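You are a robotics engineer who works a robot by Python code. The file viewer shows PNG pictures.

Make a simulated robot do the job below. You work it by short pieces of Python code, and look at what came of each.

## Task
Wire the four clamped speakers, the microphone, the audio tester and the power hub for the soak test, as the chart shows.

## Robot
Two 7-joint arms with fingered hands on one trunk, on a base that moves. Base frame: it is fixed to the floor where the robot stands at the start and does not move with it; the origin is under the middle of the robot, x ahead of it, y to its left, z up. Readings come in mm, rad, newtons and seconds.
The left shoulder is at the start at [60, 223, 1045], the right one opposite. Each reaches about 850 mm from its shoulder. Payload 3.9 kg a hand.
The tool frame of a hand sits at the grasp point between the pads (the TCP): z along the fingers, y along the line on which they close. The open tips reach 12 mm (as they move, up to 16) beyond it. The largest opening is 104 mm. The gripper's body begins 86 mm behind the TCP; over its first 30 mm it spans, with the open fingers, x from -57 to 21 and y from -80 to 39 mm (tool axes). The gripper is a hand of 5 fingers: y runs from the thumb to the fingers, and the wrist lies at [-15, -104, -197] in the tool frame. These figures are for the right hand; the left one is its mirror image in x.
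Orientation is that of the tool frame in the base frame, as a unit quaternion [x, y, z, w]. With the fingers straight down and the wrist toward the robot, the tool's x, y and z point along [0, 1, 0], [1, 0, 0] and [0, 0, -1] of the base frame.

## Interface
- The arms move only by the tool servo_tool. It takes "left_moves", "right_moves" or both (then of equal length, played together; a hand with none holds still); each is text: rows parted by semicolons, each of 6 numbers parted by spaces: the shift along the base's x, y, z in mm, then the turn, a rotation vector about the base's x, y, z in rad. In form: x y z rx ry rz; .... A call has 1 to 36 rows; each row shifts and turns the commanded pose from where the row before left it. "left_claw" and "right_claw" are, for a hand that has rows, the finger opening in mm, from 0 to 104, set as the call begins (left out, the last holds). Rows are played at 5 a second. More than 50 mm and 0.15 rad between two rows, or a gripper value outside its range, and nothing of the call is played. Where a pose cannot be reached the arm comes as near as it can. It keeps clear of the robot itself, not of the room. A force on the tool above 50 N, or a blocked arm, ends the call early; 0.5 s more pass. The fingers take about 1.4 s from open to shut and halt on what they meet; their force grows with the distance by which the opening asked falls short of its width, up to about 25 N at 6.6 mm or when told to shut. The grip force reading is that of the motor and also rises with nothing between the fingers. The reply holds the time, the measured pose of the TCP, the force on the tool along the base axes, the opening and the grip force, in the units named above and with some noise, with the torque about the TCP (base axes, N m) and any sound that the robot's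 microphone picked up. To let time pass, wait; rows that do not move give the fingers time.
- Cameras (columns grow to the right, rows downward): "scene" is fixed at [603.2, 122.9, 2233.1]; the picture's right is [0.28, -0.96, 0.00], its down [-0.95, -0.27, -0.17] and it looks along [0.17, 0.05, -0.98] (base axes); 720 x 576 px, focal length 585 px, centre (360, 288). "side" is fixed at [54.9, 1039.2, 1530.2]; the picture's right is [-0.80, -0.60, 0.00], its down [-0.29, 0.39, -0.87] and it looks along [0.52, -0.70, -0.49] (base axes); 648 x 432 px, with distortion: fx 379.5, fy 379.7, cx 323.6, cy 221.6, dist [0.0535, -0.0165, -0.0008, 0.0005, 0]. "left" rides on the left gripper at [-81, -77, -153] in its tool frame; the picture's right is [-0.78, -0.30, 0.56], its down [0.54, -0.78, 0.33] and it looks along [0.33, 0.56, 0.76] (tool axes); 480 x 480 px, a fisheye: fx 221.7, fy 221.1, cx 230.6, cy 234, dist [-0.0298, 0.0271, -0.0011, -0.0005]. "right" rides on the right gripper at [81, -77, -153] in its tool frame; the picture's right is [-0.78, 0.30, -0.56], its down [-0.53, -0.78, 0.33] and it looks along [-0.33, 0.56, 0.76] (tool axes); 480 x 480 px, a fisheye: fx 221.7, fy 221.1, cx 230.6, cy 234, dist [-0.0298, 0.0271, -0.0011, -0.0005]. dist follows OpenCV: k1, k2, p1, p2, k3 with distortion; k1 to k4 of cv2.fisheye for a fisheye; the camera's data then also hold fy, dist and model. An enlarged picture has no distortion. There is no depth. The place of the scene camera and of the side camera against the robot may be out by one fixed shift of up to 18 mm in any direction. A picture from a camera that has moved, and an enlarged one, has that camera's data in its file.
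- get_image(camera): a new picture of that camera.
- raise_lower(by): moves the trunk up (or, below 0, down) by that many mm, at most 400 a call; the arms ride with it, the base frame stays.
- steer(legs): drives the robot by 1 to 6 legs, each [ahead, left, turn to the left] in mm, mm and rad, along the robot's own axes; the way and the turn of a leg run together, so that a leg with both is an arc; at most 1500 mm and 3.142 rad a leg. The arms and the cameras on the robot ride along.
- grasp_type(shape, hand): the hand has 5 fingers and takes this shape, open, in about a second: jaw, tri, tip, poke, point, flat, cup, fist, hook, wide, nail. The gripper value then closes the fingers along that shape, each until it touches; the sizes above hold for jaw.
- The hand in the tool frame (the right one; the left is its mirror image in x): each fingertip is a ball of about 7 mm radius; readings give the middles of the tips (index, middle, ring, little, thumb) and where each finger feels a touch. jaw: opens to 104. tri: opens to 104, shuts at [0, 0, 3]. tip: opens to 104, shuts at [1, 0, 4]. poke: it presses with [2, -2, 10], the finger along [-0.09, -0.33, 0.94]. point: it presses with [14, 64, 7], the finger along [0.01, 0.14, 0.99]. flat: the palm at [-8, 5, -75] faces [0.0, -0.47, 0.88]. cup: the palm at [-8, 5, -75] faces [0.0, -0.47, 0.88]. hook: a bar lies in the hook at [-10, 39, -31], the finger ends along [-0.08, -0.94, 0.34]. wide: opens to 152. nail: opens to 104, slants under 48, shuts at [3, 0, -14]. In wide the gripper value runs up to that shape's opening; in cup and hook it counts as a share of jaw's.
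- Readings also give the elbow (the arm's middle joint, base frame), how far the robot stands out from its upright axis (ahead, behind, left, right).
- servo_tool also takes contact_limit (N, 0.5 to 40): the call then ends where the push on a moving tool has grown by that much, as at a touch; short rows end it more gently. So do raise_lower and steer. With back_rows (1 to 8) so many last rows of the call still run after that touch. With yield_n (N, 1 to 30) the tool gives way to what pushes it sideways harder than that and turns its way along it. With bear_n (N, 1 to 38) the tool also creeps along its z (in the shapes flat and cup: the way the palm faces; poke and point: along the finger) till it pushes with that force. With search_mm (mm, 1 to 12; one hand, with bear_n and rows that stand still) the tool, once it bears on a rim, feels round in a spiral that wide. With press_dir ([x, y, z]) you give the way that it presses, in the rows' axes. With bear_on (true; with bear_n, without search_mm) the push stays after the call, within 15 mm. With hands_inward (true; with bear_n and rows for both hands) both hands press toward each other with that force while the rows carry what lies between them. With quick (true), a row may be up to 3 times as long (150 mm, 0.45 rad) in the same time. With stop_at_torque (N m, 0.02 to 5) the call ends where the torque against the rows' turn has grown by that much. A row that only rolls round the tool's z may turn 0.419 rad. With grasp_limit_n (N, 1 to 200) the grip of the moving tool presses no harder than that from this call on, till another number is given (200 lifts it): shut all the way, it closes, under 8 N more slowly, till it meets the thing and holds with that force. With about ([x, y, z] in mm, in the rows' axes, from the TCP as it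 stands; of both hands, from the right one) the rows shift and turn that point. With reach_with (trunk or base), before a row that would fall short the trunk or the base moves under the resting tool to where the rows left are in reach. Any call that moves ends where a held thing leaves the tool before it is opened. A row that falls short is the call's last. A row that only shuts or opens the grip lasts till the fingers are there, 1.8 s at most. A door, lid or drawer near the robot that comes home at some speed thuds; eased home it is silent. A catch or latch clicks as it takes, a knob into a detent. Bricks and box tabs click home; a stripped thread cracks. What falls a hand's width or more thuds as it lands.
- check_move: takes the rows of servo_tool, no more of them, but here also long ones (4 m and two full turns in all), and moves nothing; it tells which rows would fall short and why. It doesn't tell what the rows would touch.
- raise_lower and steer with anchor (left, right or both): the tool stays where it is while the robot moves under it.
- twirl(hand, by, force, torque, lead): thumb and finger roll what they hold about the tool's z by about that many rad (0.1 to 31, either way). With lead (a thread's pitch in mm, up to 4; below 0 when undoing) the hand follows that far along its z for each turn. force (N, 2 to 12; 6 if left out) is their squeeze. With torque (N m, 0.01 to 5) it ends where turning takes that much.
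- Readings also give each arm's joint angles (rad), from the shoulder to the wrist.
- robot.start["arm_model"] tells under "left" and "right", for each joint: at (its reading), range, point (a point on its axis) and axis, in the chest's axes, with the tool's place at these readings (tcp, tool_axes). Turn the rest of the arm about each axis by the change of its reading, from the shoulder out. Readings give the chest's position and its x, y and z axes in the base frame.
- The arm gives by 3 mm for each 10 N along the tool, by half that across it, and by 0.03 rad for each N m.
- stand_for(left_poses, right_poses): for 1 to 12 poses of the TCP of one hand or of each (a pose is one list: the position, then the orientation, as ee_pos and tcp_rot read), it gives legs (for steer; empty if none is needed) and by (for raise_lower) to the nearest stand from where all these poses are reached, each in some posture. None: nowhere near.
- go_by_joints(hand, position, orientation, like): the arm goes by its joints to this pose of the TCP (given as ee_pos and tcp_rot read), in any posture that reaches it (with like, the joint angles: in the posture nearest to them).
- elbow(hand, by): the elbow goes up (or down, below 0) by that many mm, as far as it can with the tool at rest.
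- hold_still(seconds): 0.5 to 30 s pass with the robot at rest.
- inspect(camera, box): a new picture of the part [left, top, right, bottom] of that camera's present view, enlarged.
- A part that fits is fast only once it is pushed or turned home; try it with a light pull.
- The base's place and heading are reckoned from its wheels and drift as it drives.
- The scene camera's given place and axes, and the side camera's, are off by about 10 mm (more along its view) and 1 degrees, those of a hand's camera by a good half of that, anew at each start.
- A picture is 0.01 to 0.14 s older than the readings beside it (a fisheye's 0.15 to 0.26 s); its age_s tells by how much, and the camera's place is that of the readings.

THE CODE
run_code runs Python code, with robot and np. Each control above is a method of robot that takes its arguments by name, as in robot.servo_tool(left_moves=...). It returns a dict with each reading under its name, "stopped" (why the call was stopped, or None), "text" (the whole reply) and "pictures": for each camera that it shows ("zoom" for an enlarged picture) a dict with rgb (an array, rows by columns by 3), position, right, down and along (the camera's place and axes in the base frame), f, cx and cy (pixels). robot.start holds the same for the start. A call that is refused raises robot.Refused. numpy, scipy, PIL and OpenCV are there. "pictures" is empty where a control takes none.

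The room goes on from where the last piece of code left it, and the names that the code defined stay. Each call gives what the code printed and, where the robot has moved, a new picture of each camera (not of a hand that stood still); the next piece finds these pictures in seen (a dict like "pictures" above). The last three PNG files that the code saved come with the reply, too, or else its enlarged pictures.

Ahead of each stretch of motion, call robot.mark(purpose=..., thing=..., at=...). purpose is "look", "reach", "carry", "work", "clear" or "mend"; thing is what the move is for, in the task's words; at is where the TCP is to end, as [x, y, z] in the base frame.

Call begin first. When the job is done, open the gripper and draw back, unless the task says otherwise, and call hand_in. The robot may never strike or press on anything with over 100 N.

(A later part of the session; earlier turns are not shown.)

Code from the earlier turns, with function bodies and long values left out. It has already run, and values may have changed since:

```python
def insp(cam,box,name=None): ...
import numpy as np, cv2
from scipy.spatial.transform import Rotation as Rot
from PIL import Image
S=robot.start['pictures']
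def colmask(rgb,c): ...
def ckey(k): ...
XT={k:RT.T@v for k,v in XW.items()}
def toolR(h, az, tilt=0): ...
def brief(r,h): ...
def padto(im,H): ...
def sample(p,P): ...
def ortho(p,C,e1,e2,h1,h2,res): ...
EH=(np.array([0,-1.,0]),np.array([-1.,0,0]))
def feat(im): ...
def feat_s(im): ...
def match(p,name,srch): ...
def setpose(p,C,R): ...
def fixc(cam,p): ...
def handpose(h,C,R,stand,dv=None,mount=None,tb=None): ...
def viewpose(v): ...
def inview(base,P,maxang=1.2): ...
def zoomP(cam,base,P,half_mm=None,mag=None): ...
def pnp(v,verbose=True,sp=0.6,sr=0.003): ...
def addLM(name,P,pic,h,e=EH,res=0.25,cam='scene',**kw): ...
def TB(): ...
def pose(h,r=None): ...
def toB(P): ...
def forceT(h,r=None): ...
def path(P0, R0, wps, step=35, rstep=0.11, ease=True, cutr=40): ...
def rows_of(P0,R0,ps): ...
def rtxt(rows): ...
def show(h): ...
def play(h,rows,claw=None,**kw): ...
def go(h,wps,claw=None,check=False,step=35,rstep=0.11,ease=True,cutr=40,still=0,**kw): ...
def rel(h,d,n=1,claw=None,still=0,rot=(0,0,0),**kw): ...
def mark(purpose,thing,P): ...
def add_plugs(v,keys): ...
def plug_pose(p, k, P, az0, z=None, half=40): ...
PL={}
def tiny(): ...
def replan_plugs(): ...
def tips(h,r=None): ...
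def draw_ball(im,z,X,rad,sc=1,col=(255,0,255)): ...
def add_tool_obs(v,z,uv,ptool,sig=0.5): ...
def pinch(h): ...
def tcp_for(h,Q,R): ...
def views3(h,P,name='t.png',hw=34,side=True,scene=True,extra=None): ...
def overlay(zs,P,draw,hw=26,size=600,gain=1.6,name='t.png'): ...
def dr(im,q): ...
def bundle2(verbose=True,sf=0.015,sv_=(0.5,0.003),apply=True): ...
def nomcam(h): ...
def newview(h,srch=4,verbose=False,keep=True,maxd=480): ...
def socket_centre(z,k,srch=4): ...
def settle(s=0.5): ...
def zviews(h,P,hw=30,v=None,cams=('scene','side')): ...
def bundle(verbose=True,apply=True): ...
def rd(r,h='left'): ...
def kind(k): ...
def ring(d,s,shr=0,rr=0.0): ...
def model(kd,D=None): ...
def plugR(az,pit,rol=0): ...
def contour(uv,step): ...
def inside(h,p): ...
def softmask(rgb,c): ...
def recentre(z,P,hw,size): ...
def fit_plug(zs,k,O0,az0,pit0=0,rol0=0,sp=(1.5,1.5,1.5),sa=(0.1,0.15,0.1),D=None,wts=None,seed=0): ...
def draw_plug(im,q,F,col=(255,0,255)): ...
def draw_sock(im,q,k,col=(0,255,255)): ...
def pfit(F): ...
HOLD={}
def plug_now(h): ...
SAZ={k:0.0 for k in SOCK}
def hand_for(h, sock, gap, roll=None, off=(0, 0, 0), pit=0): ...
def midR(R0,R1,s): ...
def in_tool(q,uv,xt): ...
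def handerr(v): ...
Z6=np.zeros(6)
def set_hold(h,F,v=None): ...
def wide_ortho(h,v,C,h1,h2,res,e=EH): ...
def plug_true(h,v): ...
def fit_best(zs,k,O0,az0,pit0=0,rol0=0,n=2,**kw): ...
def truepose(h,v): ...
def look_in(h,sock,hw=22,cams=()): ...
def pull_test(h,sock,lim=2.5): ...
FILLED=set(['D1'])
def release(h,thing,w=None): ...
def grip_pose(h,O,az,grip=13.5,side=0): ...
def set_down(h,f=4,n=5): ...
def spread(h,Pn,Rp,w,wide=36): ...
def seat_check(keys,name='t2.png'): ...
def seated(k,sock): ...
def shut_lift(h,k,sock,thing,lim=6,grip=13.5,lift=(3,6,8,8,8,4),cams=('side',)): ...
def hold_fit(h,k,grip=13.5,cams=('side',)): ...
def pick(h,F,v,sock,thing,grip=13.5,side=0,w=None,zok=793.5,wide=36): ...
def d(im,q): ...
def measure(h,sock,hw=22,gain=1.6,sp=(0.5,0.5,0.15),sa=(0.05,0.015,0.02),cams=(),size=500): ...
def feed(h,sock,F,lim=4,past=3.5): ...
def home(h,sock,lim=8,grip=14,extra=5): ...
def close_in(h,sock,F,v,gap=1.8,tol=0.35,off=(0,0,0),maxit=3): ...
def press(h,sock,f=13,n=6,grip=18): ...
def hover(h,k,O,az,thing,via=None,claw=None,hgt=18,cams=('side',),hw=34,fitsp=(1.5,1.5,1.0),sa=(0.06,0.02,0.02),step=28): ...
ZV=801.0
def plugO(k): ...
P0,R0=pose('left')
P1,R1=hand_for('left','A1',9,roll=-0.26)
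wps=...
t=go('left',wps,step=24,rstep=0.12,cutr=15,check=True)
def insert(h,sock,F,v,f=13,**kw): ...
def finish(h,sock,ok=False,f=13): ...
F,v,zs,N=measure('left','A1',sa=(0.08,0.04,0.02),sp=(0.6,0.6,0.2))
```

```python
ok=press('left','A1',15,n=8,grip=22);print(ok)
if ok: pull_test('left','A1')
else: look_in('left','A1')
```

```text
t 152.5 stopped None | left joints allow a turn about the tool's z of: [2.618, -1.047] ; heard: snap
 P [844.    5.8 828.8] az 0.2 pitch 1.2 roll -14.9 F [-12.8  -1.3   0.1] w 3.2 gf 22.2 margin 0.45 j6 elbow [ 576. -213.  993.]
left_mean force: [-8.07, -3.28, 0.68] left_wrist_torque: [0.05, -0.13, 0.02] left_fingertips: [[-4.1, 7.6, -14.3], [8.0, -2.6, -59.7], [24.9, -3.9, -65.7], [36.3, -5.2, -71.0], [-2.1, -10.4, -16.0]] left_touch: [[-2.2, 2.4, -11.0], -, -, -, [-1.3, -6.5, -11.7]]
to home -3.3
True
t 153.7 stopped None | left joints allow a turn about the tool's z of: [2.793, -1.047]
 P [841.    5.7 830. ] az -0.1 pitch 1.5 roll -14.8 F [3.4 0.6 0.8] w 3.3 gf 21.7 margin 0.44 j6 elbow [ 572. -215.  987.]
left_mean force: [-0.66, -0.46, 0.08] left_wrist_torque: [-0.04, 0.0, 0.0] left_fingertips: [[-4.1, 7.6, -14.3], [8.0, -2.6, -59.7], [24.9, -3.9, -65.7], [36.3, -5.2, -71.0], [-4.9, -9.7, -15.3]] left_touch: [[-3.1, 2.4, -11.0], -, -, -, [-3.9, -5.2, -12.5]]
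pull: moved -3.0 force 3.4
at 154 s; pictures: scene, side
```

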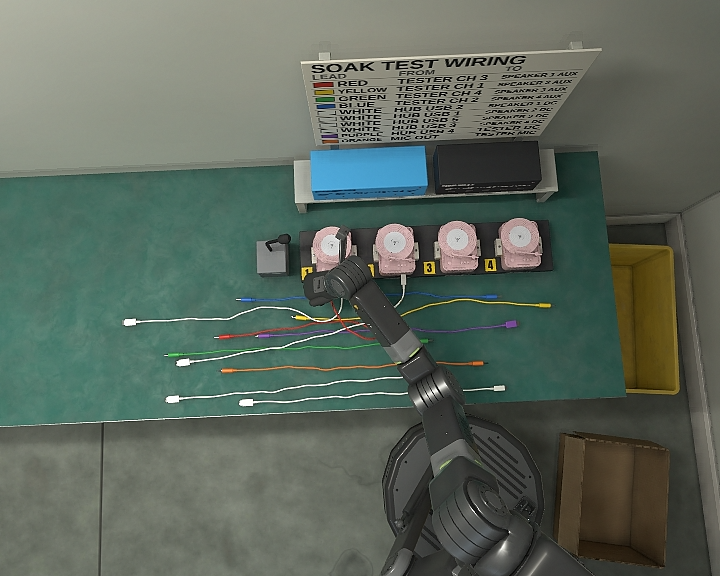

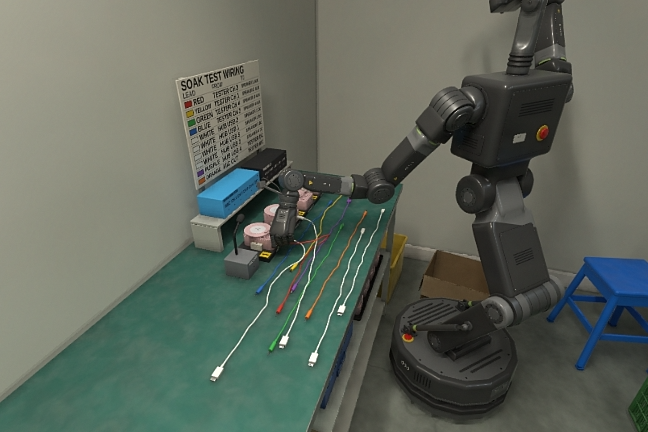

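```python
FILLED.add('A1')
def locate(k,guess,az0,R=60,cams=('scene','side'),show_=False):
    zc={'J':4.8,'B':4.8,'C':3.4,'A':4.0}[kind(k)];P=np.r_[guess[:2],ZV+zc];res=0.3
    z=fixc('scene',zoomP('scene',fixc('scene',S['scene']),P,mag=6))
    im,_=ortho(z,P,*EH,R,R,res);m=cv2.morphologyEx(colmask(im,ckey(k)),cv2.MORPH_CLOSE,np.ones((7,7),np.uint8))
    o=cv2.morphologyEx(m,cv2.MORPH_OPEN,cv2.getStructuringElement(cv2.MORPH_ELLIPSE,(25,25)))
    n,lab,st_,cen=cv2.connectedComponentsWithStats(o);c0=(im.shape[0]-1)/2
    if n<2: print('no blob');Image.fromarray(im).save('t.png');return None
    j=1+np.argmin(np.linalg.norm(cen[1:]-c0,axis=1));ys,xs=np.where(lab==j)
    Q=P+(xs-c0)[:,None]*res*EH[0]+(ys-c0)[:,None]*res*EH[1];C=Q.mean(0);u,s,vt=np.linalg.svd(Q-C,full_matrices=False);a=vt[0]
    if a@[np.cos(az0),np.sin(az0),0]<0: a=-a
    az=np.arctan2(a[1],a[0]);zs=[z]+[fixc(c,zoomP(c,fixc(c,S[c]),C,mag=6)) for c in cams[1:]]
    F=fit_best(zs,k,C+a*12.5,az,n=1,sp=(1.5,1.5,1.0),sa=(0.08,0.04,0.03));pfit(F)
    if show_: overlay(zs,F['O']-a*10,lambda im,q:draw_plug(im,q,F),hw=45,gain=1.1,size=400,name='t3.png')
    return F
Fy=locate('yeR',PL['yeR'][0],-np.pi/2)
release('left','red lead',w=15)
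P0,R0=pose('left');Rp=toolR('left',Fy['az'])
F,v=hover('left','yeR',Fy['O'],Fy['az'],'yellow lead, right plug',via=[(P0+[-6,0,40],R0),(np.array([790,-120,905.]),midR(R0,Rp,0.3)),(np.array([780,-400,880.]),Rp)],step=38)
G,_=seated('reR','A1')
a=insp('scene',[200,265,440,400]);b=insp('side',[235,195,385,320])
Image.fromarray(np.hstack([a['rgb'],padto(b['rgb'],576)])).save('t2.png')
```

```text
plug O [ 771.3 -528.2  806. ] tip [ 770.28 -541.76  805.83] az -94.4 pit -0.8 rol 0.0 score 41
t 155.5 stopped None | left joints allow a turn about the tool's z of: [2.618, -1.047]
 P [840.1   6.2 828.2] az 0.1 pitch 1.4 roll -14.8 F [-0.3  0.1 -0.6] w 15.3 gf 0.0 margin 0.44 j6 elbow [ 572. -215.  987.]
t 160.4 stopped None | left joints allow a turn about the tool's z of: [2.967, -2.094]
 P [ 774.1 -512.2  811.4] az -94.3 pitch 0.1 roll -0.1 F [ 0.8 -0.5 -0.1] w 15.3 gf 0.1 margin 0.59 j6 elbow [ 497. -245.  949.]
view n 6 dv [-0.4  0.3  0.1 -0.1 -0.8  0.3] res med 0.05 max 0.10 
 plug O [ 771.7 -527.9  805.9] tip [ 770.58 -541.42  805.96] az -94.6 pit 0.2 rol 0.0 score 55
 expected [ 771.3 -528.2  806. ] handerr [0.1 0.6 0.1]
A1 shoulder-socket [-0.04  0.14  0.04] score 60
at 160 s; pictures: scene, left, side, t.png, t2.png
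```

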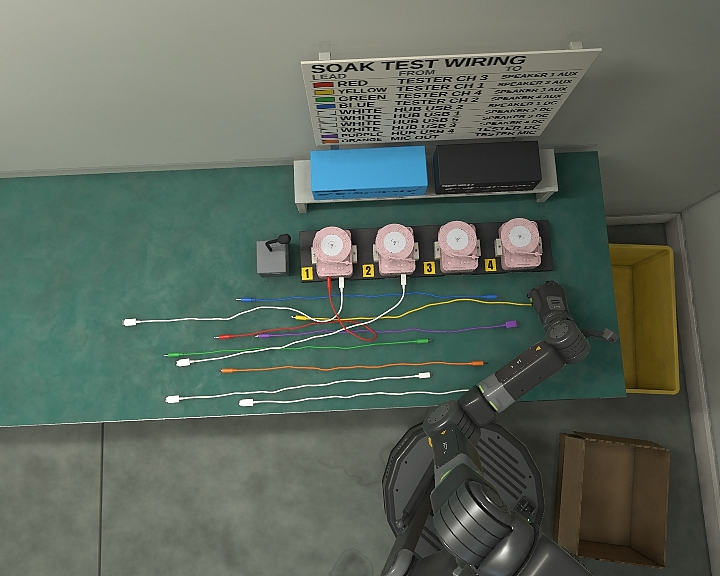

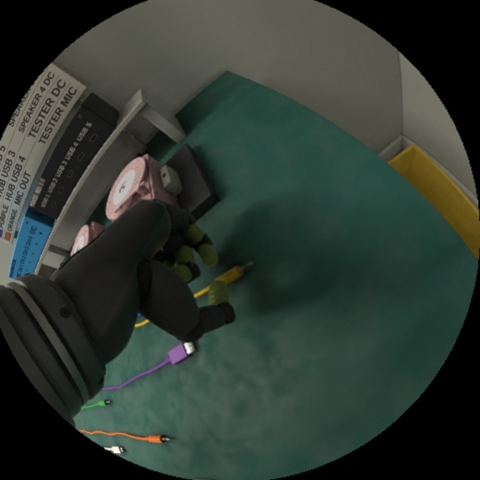

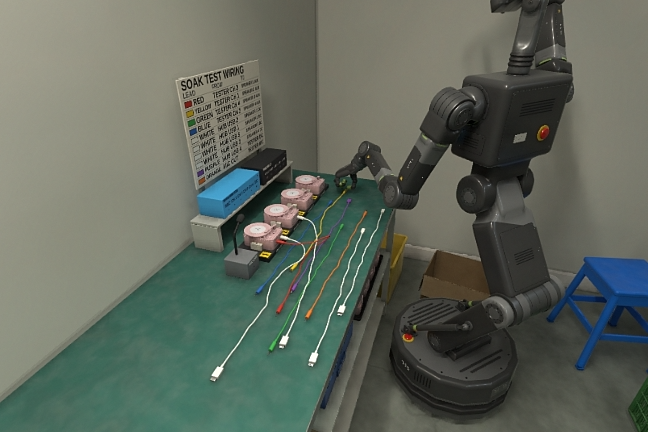

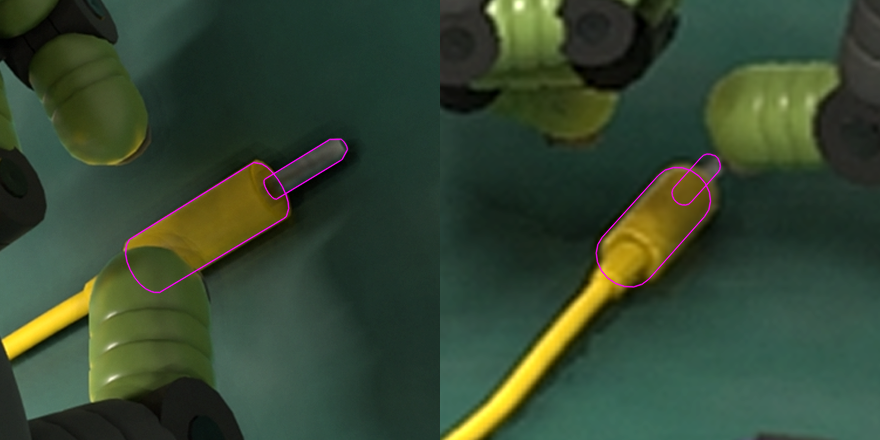

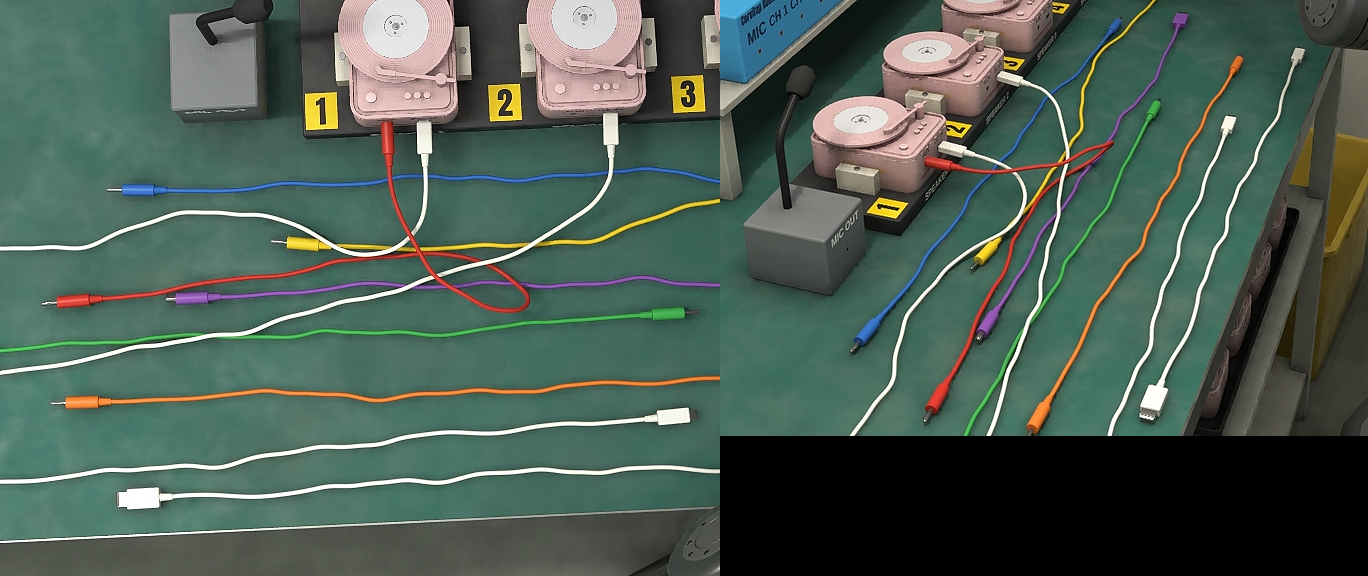

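```python
def finish(h,sock,ok=False,f=15):
    ok=press(h,sock,f,n=8,grip=22) or ok
    if not ok: print('NO SNAP');look_in(h,sock);return False
    d,f=pull_test(h,sock,2.0)
    if d<-5.5 or f<1.0: print('PULL DOUBTFUL');look_in(h,sock);return False
    FILLED.add(sock);return True
QUIET=True
def brief(r,h):
    s=r['stopped'];t=r['text'];hs=[l for l in t.split('\n') if 'heard' in l or 'short' in l]
    print('t',r.get('time_s'),(s or '')[:60],*hs,end=' ')
def rd(r,h='left'):
    t=[l for l in r['text'].split('\n') if l.startswith(h+'_') and any(w in l for w in('touch','mean'))]
    if t: print('   ',' '.join(x[len(h)+1:] for x in t))
F=pick('left',F,v,'A2','yellow lead to SPEAKER 2 AUX',grip=14,w=15)
HOLD['left']['thing']='yellow lead into SPEAKER 2 AUX'
P0,R0=pose('left');P1,R1=hand_for('left','A2',9,roll=-0.26)
wps=[(np.array([812,-460,905.]),midR(R0,R1,0.5)),(np.array([845,-330,925.]),midR(R0,R1,0.85)),(np.array([835,-150,915.]),R1),(P1+[-8,0,45],R1),(P1+[-8,0,4],R1),(P1,R1)]
t=go('left',wps,step=24,rstep=0.12,cutr=15,check=True)
if 'every row' in t:
    r=go('left',wps,step=24,rstep=0.12,cutr=15,still=4);rd(r)
    F,v,zs,N=measure('left','A2',sa=(0.08,0.04,0.02),sp=(0.6,0.6,0.2))
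```

```text
t 162.0   P [ 774.1 -512.   796.6] az -94.3 pitch 0.1 roll -0.1 F [-0.1 -0.5 -0.3] w 15.3 gf 0.0 margin 0.61 j2 elbow [ 496. -247.  950.]
t 163.7   P [ 773.5 -511.6  792.4] az -94.5 pitch 0.1 roll 0.1 F [ 0.4 -0.   4.5] w 15.7 gf 0.1 margin 0.61 j2 elbow [ 494. -247.  950.]
    mean force: [0.75, 0.45, 2.13] touch: [[-5.9, 15.2, -6.9], -, -, -, -]
t 165.6   P [ 774.1 -512.   791.2] az -94.5 pitch -0.0 roll 0.0 F [ 1.  -0.5  2.8] w 7.6 gf 5.8 margin 0.61 j2 elbow [ 498. -244.  947.]
    mean force: [1.32, -0.24, 2.7] touch: [[-3.7, 7.5, -11.2], -, -, -, [-3.2, -5.4, -14.1]]
t 168.1   P [ 773.6 -511.5  826.6] az -94.5 pitch 0.1 roll -0.1 F [-0.6 -0.8 -0.3] w 5.5 gf 6.3 margin 0.54 j6 elbow [ 501. -249.  950.]
    mean force: [0.15, 0.08, -0.08] touch: [[-2.1, 3.7, -11.9], -, -, -, [-2.5, -5.2, -12.5]]
view n 6 dv [ 0.  -1.   0.1  2.2 -0.1  0.1] res med 0.08 max 0.17 
 plug O [ 770.3 -526.9  839.9] tip [ 768.54 -540.36  839.62] az -97.4 pit -1.3 rol 0.0 score 39
 hold [-15.2  -2.  -11.2] [-2.7 -1.3  0. ]
27 rows: every row is in reach
left fingertips at the last pose, as now bent (base frame): [[830.0, 134.0, 842.0], [818.0, 131.0, 888.0], [802.0, 125.0, 895.0], [791.0, 121.0, 900.0], [835.0, 116.0, 848.0]]
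t 174.3   P [ 824.6 -142.3  831. ] az 2.5 pitch 0.5 roll -15.1 F [-0.1 -0.4 -0.5] w 5.2 gf 6.0 margin 0.22 j6 elbow [ 529. -270.  963.]
    mean force: [0.17, 0.19, -0.12] touch: [[-2.1, 3.2, -10.9], -, -, -, [-2.8, -5.4, -13.5]]
view n 16 dv [ 1.4  0.2 -0.1  0.3  1.1  1.3] res med 0.07 max 0.15 
 plug O [ 840.1 -140.6  842.5] tip [ 853.67 -140.12  842.19] az 2.1 pit -1.1 rol -14.9 score 43
 moved in hand [ 0.6  1.1 -0.5] [ 2.7 -1.2] tip-socket [-6.93  1.78  1.18] handerr [ 1.2 -0.7 -0.6]
at 174 s; pictures: scene, left, side, t.png
```

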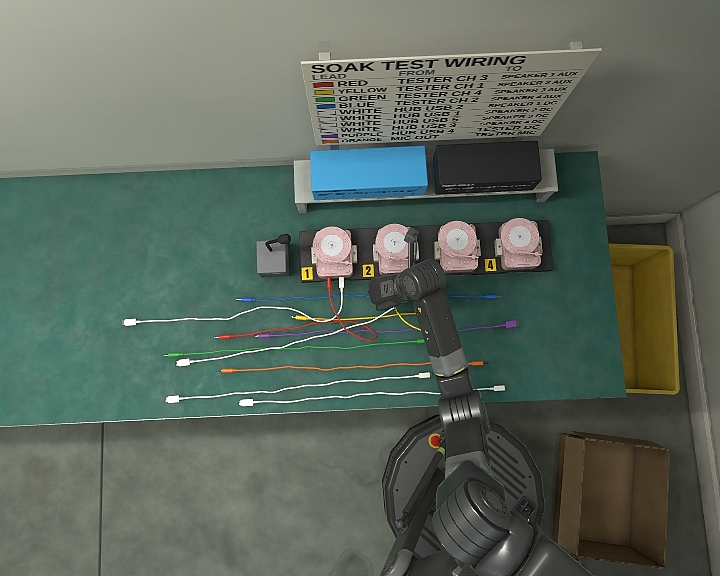

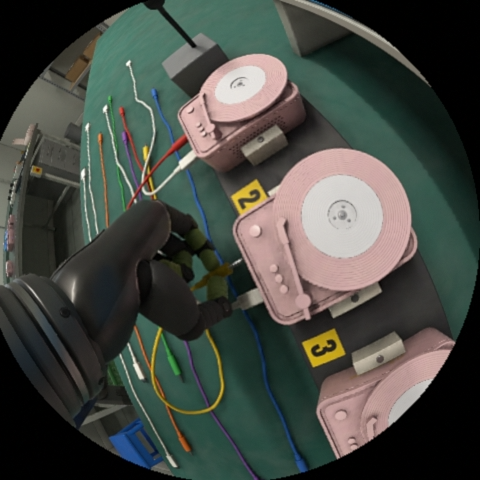

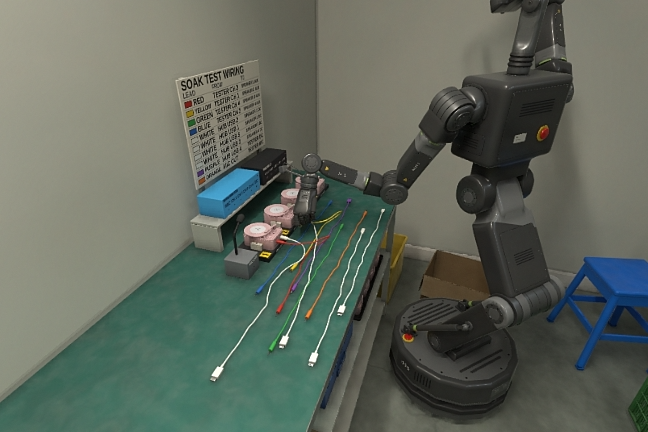

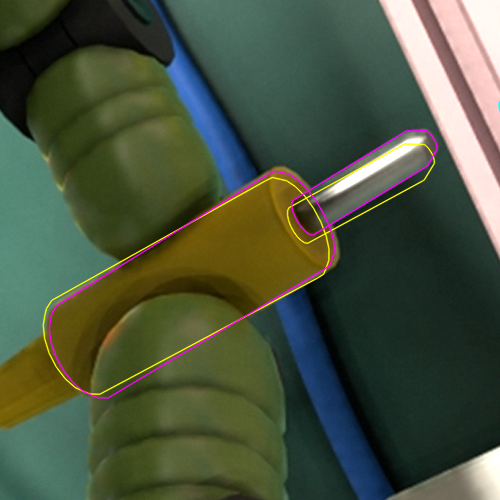

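```python
ok=insert('left','A2',F,v,f=15);print(ok)
if ok:
    release('left','yellow lead',w=15)
    O,az=plugO('w3C');P0,R0=pose('left');Rp=toolR('left',az)
    F,v=hover('left','w3C',O,az,'white lead 3, USB-C plug',via=[(P0+[-6,0,45],R0),(np.array([730,-180,895.]),midR(R0,Rp,0.55))],claw=18.2)
    G,_=seated('yeR','A2')
```

```text
t 176.2   P [ 829.5 -143.1  829.3] az 0.4 pitch 1.5 roll -15.1 F [-0.9 -0.   0.2] w 5.2 gf 5.8 margin 0.24 j6 elbow [ 525. -267.  963.]
view n 16 dv [ 1.1  0.3  0.4 -0.2  1.9  1.5] res med 0.08 max 0.13 
  tip-socket [-2.14  0.52 -0.3 ] az 0.1 pit -0.2 rol -15.1
t 177.2   P [ 829.5 -144.7  829.3] az 0.3 pitch 1.5 roll -15.0 F [-0.3 -0.2 -1.5] w 5.2 gf 5.7 margin 0.24 j6 elbow [ 526. -270.  965.]
view n 16 dv [-0.2  0.7 -0.4  0.6  1.3  1.4] res med 0.07 max 0.15 
  tip-socket [-1.5  -1.05 -0.03] az 0.0 pit -0.2 rol -15.0
t 178.1   P [ 829.4 -144.2  828.9] az 0.5 pitch 1.5 roll -15.2 F [ 0.2  0.7 -0.5] w 5.2 gf 5.8 margin 0.24 j6 elbow [ 526. -273.  965.]
view n 16 dv [-0.2  0.5 -0.5  0.4  1.1  1.6] res med 0.08 max 0.15 
  tip-socket [-1.62 -0.38 -0.32] az 0.1 pit -0.2 rol -15.0
t 180.8 stopped in row 11 (left hand): the force on the tool changed  P [ 838.2 -143.   827.7] az 0.5 pitch 1.6 roll -15.2 F [ 0.8  0.1 -0.4] w 6.3 gf 5.8 margin 0.26 j6 elbow [ 536. -269.  968.]
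depth by hand 7.2
t 182.7   P [ 844.8 -143.9  829.5] az 0.6 pitch 1.2 roll -15.1 F [-12.2  -0.2   0.8] w 3.9 gf 21.5 margin 0.27 j6 elbow [ 541. -268.  971.]
    mean force: [-8.34, -3.09, 0.69] touch: [[-2.9, 4.3, -10.7], -, -, -, [0.6, -4.9, -13.2]]
to home -0.2
NO SNAP
view n 20 dv [ 0.3  1.1  1.6  0.4  1.4 -0.6] res med 0.07 max 0.19 
pred tip-socket [13.01  0.54 -0.69] of 13.6
False
at 183 s; pictures: scene, right, left, side, t.png
```

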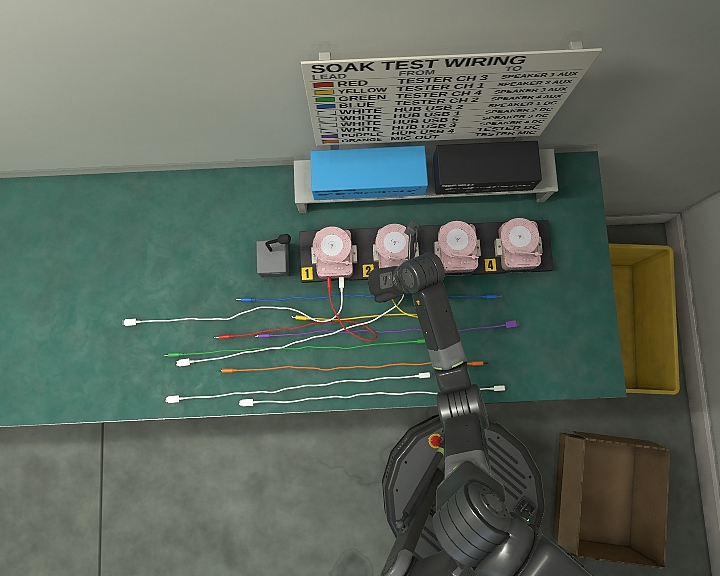

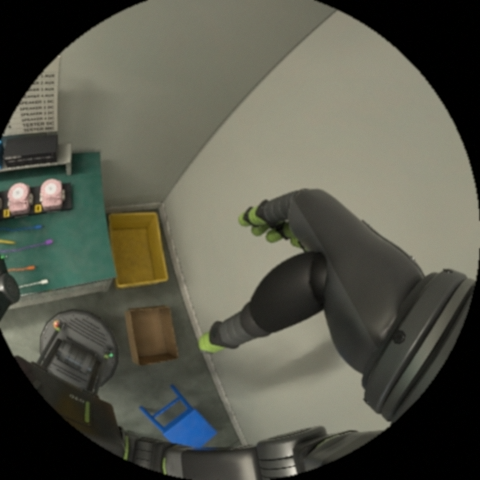

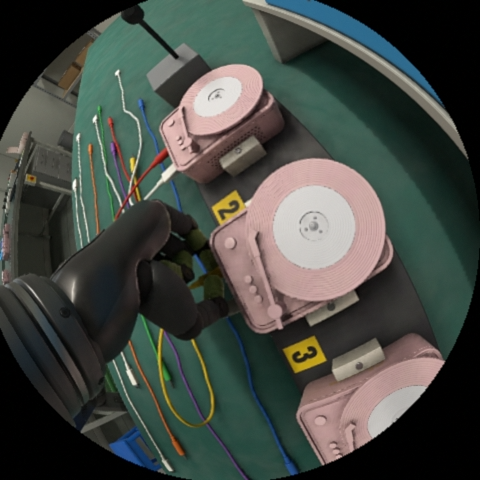

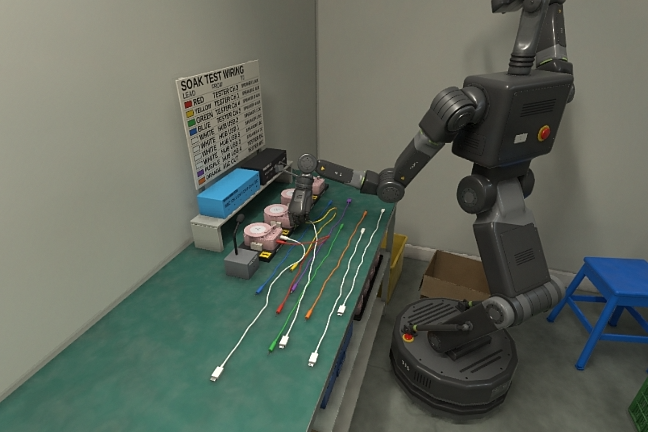

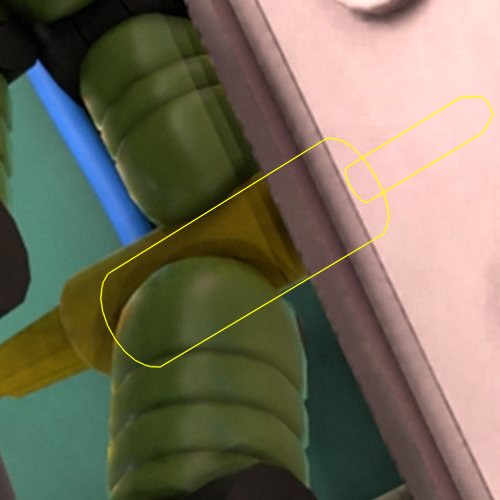

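```python
ok=press('left','A2',17,n=7,grip=25);print(ok)
if ok: pull_test('left','A2',2.0)
else: look_in('left','A2')
```

```text
t 184.6  heard: snap  P [ 849.4 -143.4  829.6] az 0.6 pitch 1.1 roll -15.1 F [-17.   -2.4  -0.7] w 3.9 gf 24.7 margin 0.27 j6 elbow [ 547. -268.  975.]
    mean force: [-11.32, -4.96, 0.67] touch: [[-1.5, 4.1, -10.6], -, -, -, [0.3, -5.1, -12.4]]
to home -4.8
True
t 185.8   P [ 845.4 -145.2  828. ] az 0.3 pitch 1.7 roll -15.2 F [ 4.6  0.1 -0.3] w 4.3 gf 24.9 margin 0.26 j6 elbow [ 540. -269.  971.]
    mean force: [-1.23, -1.4, 0.1] touch: [[-1.3, 3.3, -11.0], -, -, -, [-3.1, -4.7, -13.1]]
pull: moved -4.1 force 4.6
at 186 s; pictures: scene, right, side
```

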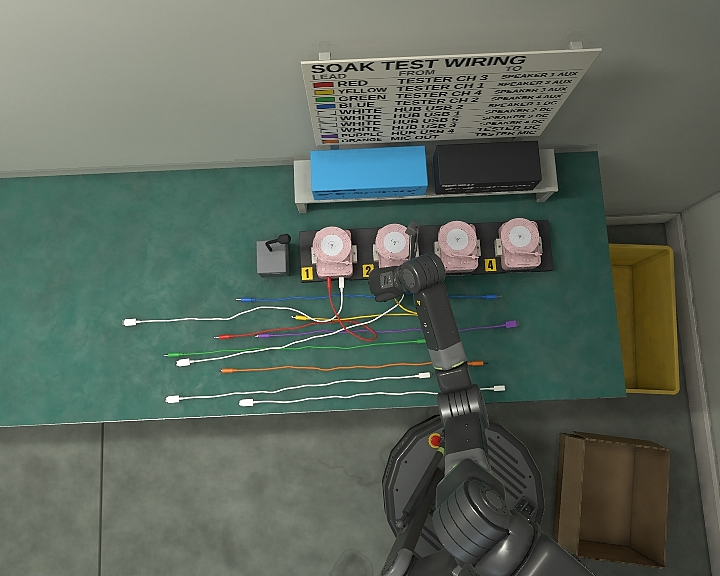

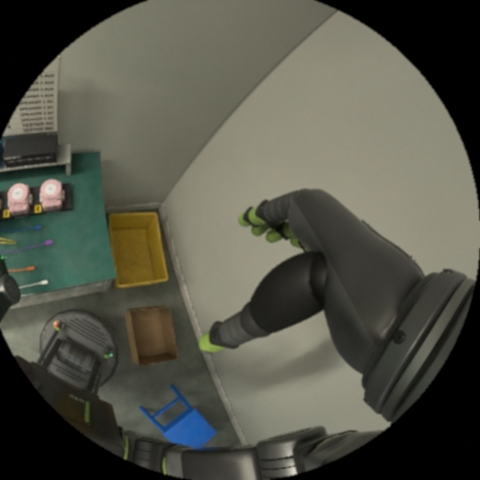

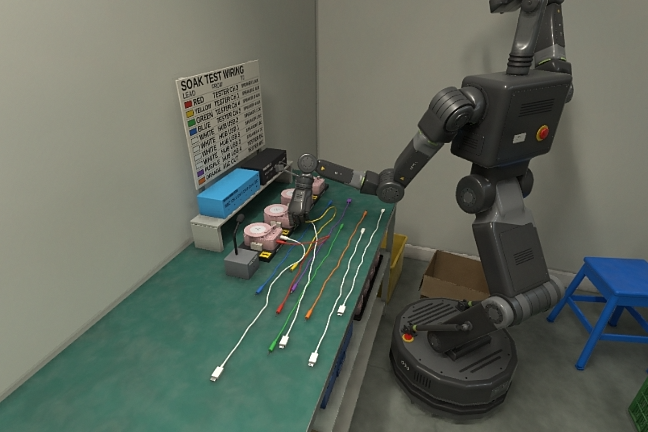

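```python
FILLED.add('A2')
def finish(h,sock,ok=False,f=17):
    ok=press(h,sock,f,n=10,grip=25) or ok
    if not ok: ok=press(h,sock,f+2,n=6,grip=25)
    if not ok: print('NO SNAP');look_in(h,sock);return False
    d,f=pull_test(h,sock,1.5)
    if d<-6.5 or f<0.8: print('PULL DOUBTFUL');look_in(h,sock);return False
    FILLED.add(sock);return True
release('left','yellow lead',w=15)
O,az=plugO('w3C');P0,R0=pose('left');Rp=toolR('left',az)
F,v=hover('left','w3C',O,az,'white lead 3, USB-C plug',via=[(P0+[-6,0,45],R0),(np.array([730,-180,895.]),midR(R0,Rp,0.55))],claw=18.2)
G,_=seated('yeR','A2')
if F['score']>50: F=pick('left',F,v,'D3','white lead 3 to SPEAKER 3 DC',grip=15)
```

```text
t 187.6   P [ 843.5 -144.2  828.5] az 0.3 pitch 1.4 roll -15.0 F [0.2 0.3 0.7] w 15.4 gf 0.1 margin 0.26 j6 elbow [ 538. -269.  971.]
t 192.4   P [ 619.8 -203.8  810.1] az -86.9 pitch 0.5 roll -0.1 F [ 0.6  0.2 -0.2] w 18.1 gf 0.0 margin 0.17 j4 elbow [ 255.  -40. 1014.]
view n 19 dv [-0.3  0.5 -1.2 -0.5  1.5 -0. ] res med 0.12 max 0.30 
 plug O [ 618.2 -222.9  805.1] tip [ 618.51 -229.7   805.03] az -87.1 pit -0.4 rol 0.4 score 74
 expected [ 618.7 -222.6  804.7] handerr [-1.1 -0.1  0.8]
A2 shoulder-socket [0.1  0.27 0.46] score 43
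t 193.7   P [ 619.8 -205.5  797.3] az -87.3 pitch -0.3 roll 0.1 F [ 0.3 -0.2  0. ] w 18.1 gf 0.2 margin 0.21 j4 elbow [ 275.  -15. 1024.]
t 195.1   P [ 621.3 -203.9  792. ] az -87.4 pitch -0.2 roll 0.4 F [0.9 1.5 3.9] w 19.0 gf 0.0 margin 0.22 j4 elbow [ 274.  -14. 1026.]
    mean force: [0.55, 0.55, 1.76] touch: [[-6.2, 13.0, -6.1], -, -, -, -]
t 196.9   P [ 621.8 -203.8  792.4] az -87.4 pitch -0.2 roll 0.4 F [2.2 1.2 3.4] w 8.9 gf 6.1 margin 0.22 j4 elbow [ 276.  -12. 1024.]
    mean force: [1.41, 1.63, 3.54] touch: [[-4.1, 7.8, -10.7], -, -, -, [-2.5, -6.3, -13.2]]
t 198.8   P [ 619.2 -205.7  828.2] az -87.4 pitch -0.1 roll 0.5 F [ 0.3 -0.2 -0.6] w 7.9 gf 6.4 margin 0.11 j4 elbow [ 277.   -5. 1031.]
    mean force: [-0.28, 0.16, -0.23] touch: [[-1.1, 5.0, -11.9], -, -, -, [-2.7, -6.6, -13.3]]
view n 19 dv [-0.5 -0.7 -0.2 -0.9 -0.1  0.8] res med 0.15 max 0.32 
 plug O [ 619.6 -223.   840.6] tip [ 619.8  -229.82  840.64] az -88.5 pit 0.0 rol -3.0 score 41
 hold [-16.8  -1.7 -11.1] [-1.  0. -3.]
at 199 s; pictures: scene, right, left, side, t.png
```

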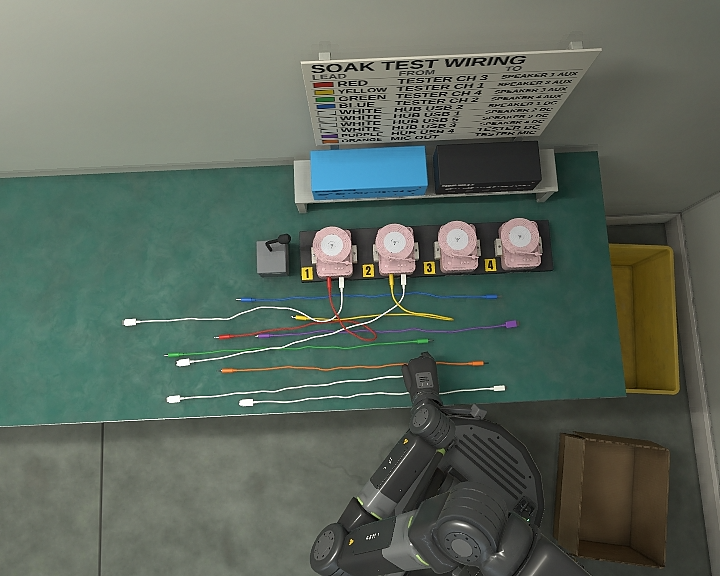

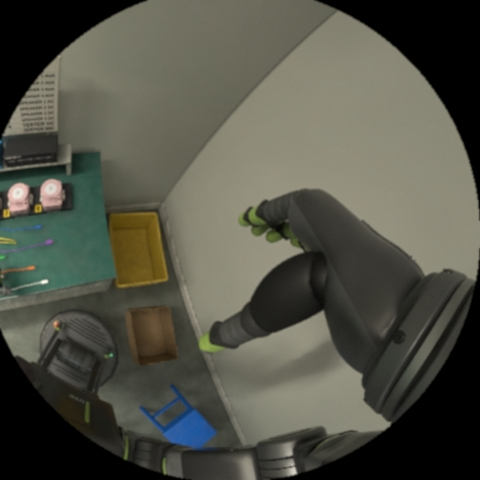

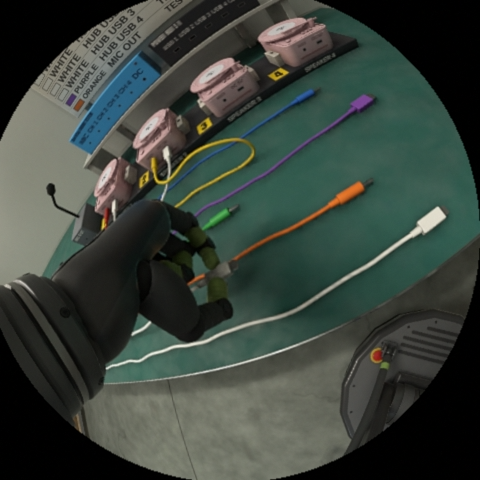

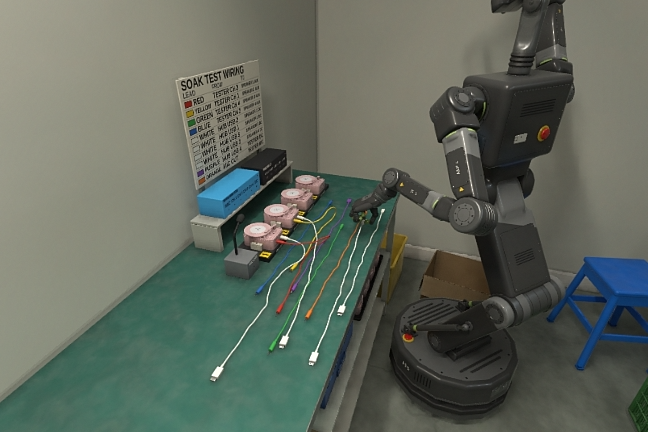

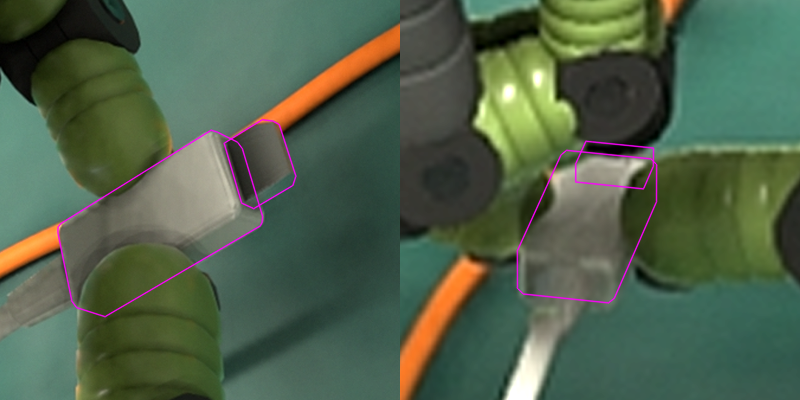

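```python
def carry(h,sock,via,thing,gap=8,roll=None,step=24,back=16,**mk):
    HOLD[h]['thing']=thing;P0,R0=pose(h);P1,R1=hand_for(h,sock,gap,roll);a=plugR(SAZ[sock],0)[:,0]
    wps=[(np.array(p,float),midR(R0,R1,s)) for p,s in via]+[(P1-a*back+[0,0,4],R1),(P1,R1)]
    P_,R_=pose(h);rows=rows_of(P_,R_,path(P_,R_,wps,step,0.12,True,15))
    t=robot.check_move(**{h+'_moves':rtxt(rows[:36])})['text']
    if 'every row' not in t: print(t);return None
    if len(rows)>32:
        play(h,rows[:len(rows)-20]);rows=rows[len(rows)-20:]
    r=play(h,rows+[Z6]*4);rd(r,h)
    if r['stopped']: return None
    rnd=kind(HOLD[h]['k']) in 'JB'
    return measure(h,sock,**({**dict(sa=(0.08,0.04,0.02),sp=(0.6,0.6,0.2)),**mk} if rnd else mk))
H=HOLD['left'];H['R']=H['R']@Rot.from_rotvec([0.02,0,0]).as_matrix()
out=carry('left','D3',[((622,-330,838),0.05),((640,-490,845),0.3),((740,-420,855),0.85)],'white lead 3 into SPEAKER 3 DC',back=24)
if out: F,v,zs,N=out
```

```text
t 208.9   P [ 829.5 -322.2  830.7] az 1.2 pitch 0.3 roll 1.5 F [0.3 0.5 0.8] w 8.1 gf 6.1 margin 0.17 j6 elbow [ 685. -183. 1140.]
    mean force: [0.04, -0.2, -0.45] touch: [[-2.3, 4.4, -10.9], -, -, -, [-1.7, -7.1, -13.0]]
view n 15 dv [ 0.1  1.5 -1.4  3.6  5.1 -0.6] res med 0.11 max 1.43 
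 plug O [ 848.5 -323.1  842.3] tip [ 855.29 -323.07  842.28] az 0.4 pit -0.4 rol -0.8 score 35
 moved in hand [ 0.7 -0.2 -0.4] [ 0.5 -1. ] tip-socket [-5.36 -1.27  1.31] handerr [ 0.8 -1.6 -0. ]
at 209 s; pictures: scene, left, side, t.png
```

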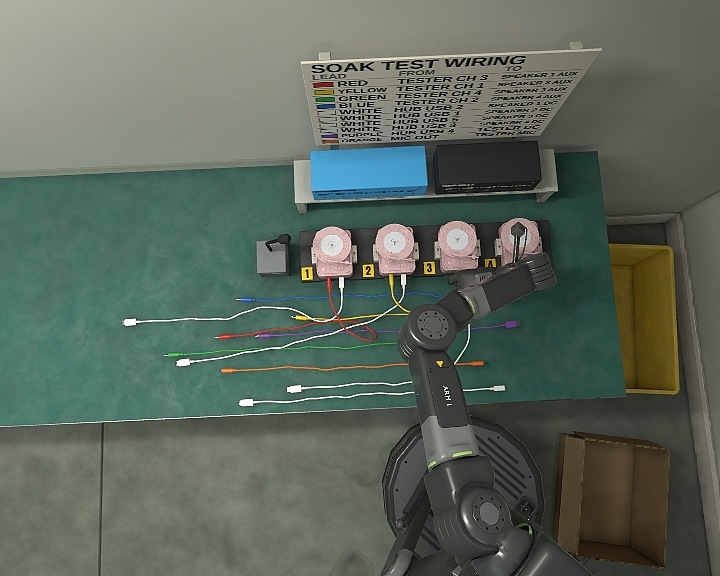

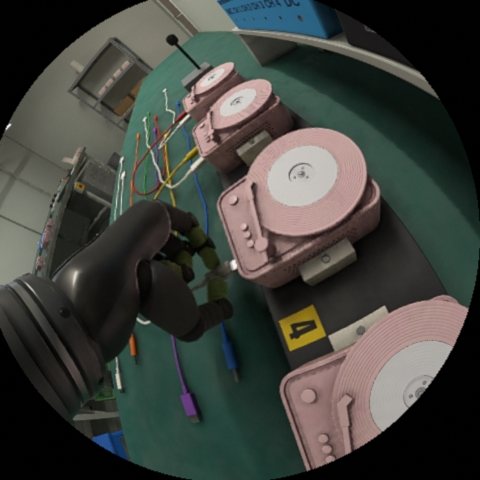

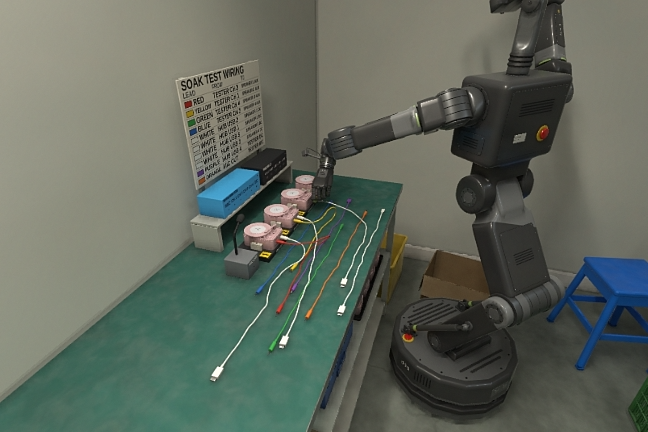

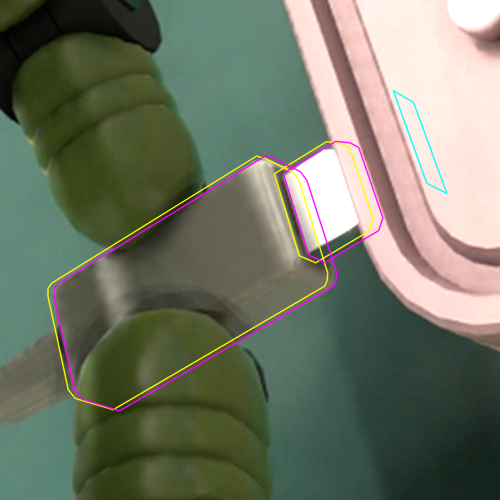

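```python
ok=insert('left','D3',F,v,f=17)
print(ok)
```

```text
t 210.0   P [ 832.6 -319.6  828.7] az 1.2 pitch 0.1 roll 1.5 F [ 0.2 -0.9 -0.4] w 8.1 gf 6.0 margin 0.18 j6 elbow [ 687. -184. 1138.]
view n 19 dv [ 0.1  1.2  0.   1.7  2.1 -1.2] res med 0.08 max 0.34 
  tip-socket [-3.45  0.84 -0.66] az 0.5 pit -0.6 rol -0.7
t 210.9   P [ 834.7 -320.2  829.8] az 1.2 pitch 0.3 roll 1.5 F [0.9 0.  0.1] w 8.1 gf 5.7 margin 0.18 j6 elbow [ 685. -184. 1139.]
view n 17 dv [ 0.5  0.8  0.2  1.4  1.9 -0.6] res med 0.08 max 0.20 
  tip-socket [-1.22  0.21 -0.22] az 0.5 pit -0.6 rol -0.7
t 213.1 stopped in row 7 (left hand): the force on the tool changed   P [ 840.2 -319.6  830.2] az 1.2 pitch 0.3 roll 1.5 F [-2.9 -0.5 -0.6] w 8.1 gf 6.1 margin 0.18 j6 elbow [ 688. -184. 1138.]
depth by hand 4.3
t 215.4  heard: snap  P [ 847.3 -320.9  830.6] az 1.1 pitch 0.2 roll 1.6 F [-13.7   0.9   1.4] w 5.9 gf 24.1 margin 0.19 j6 elbow [ 685. -192. 1139.]
    mean force: [-9.3, -2.76, 0.95] touch: [[-1.7, 5.5, -10.6], -, -, -, [0.0, -5.2, -11.0]]
to home -4.6
t 216.5   P [ 844.  -320.9  830.9] az 1.1 pitch 0.4 roll 1.6 F [ 3.1 -2.6  0.9] w 5.5 gf 25.0 margin 0.18 j6 elbow [ 685. -186. 1137.]
    mean force: [-2.87, -1.56, 2.6] touch: [[-2.1, 4.7, -9.1], -, -, -, [-2.7, -6.7, -9.7]]
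pull: moved -3.3 force 3.1
True
at 217 s; pictures: scene, left, side, 1526_zoom.png, 1527_zoom.png, 1528_zoom.png
```

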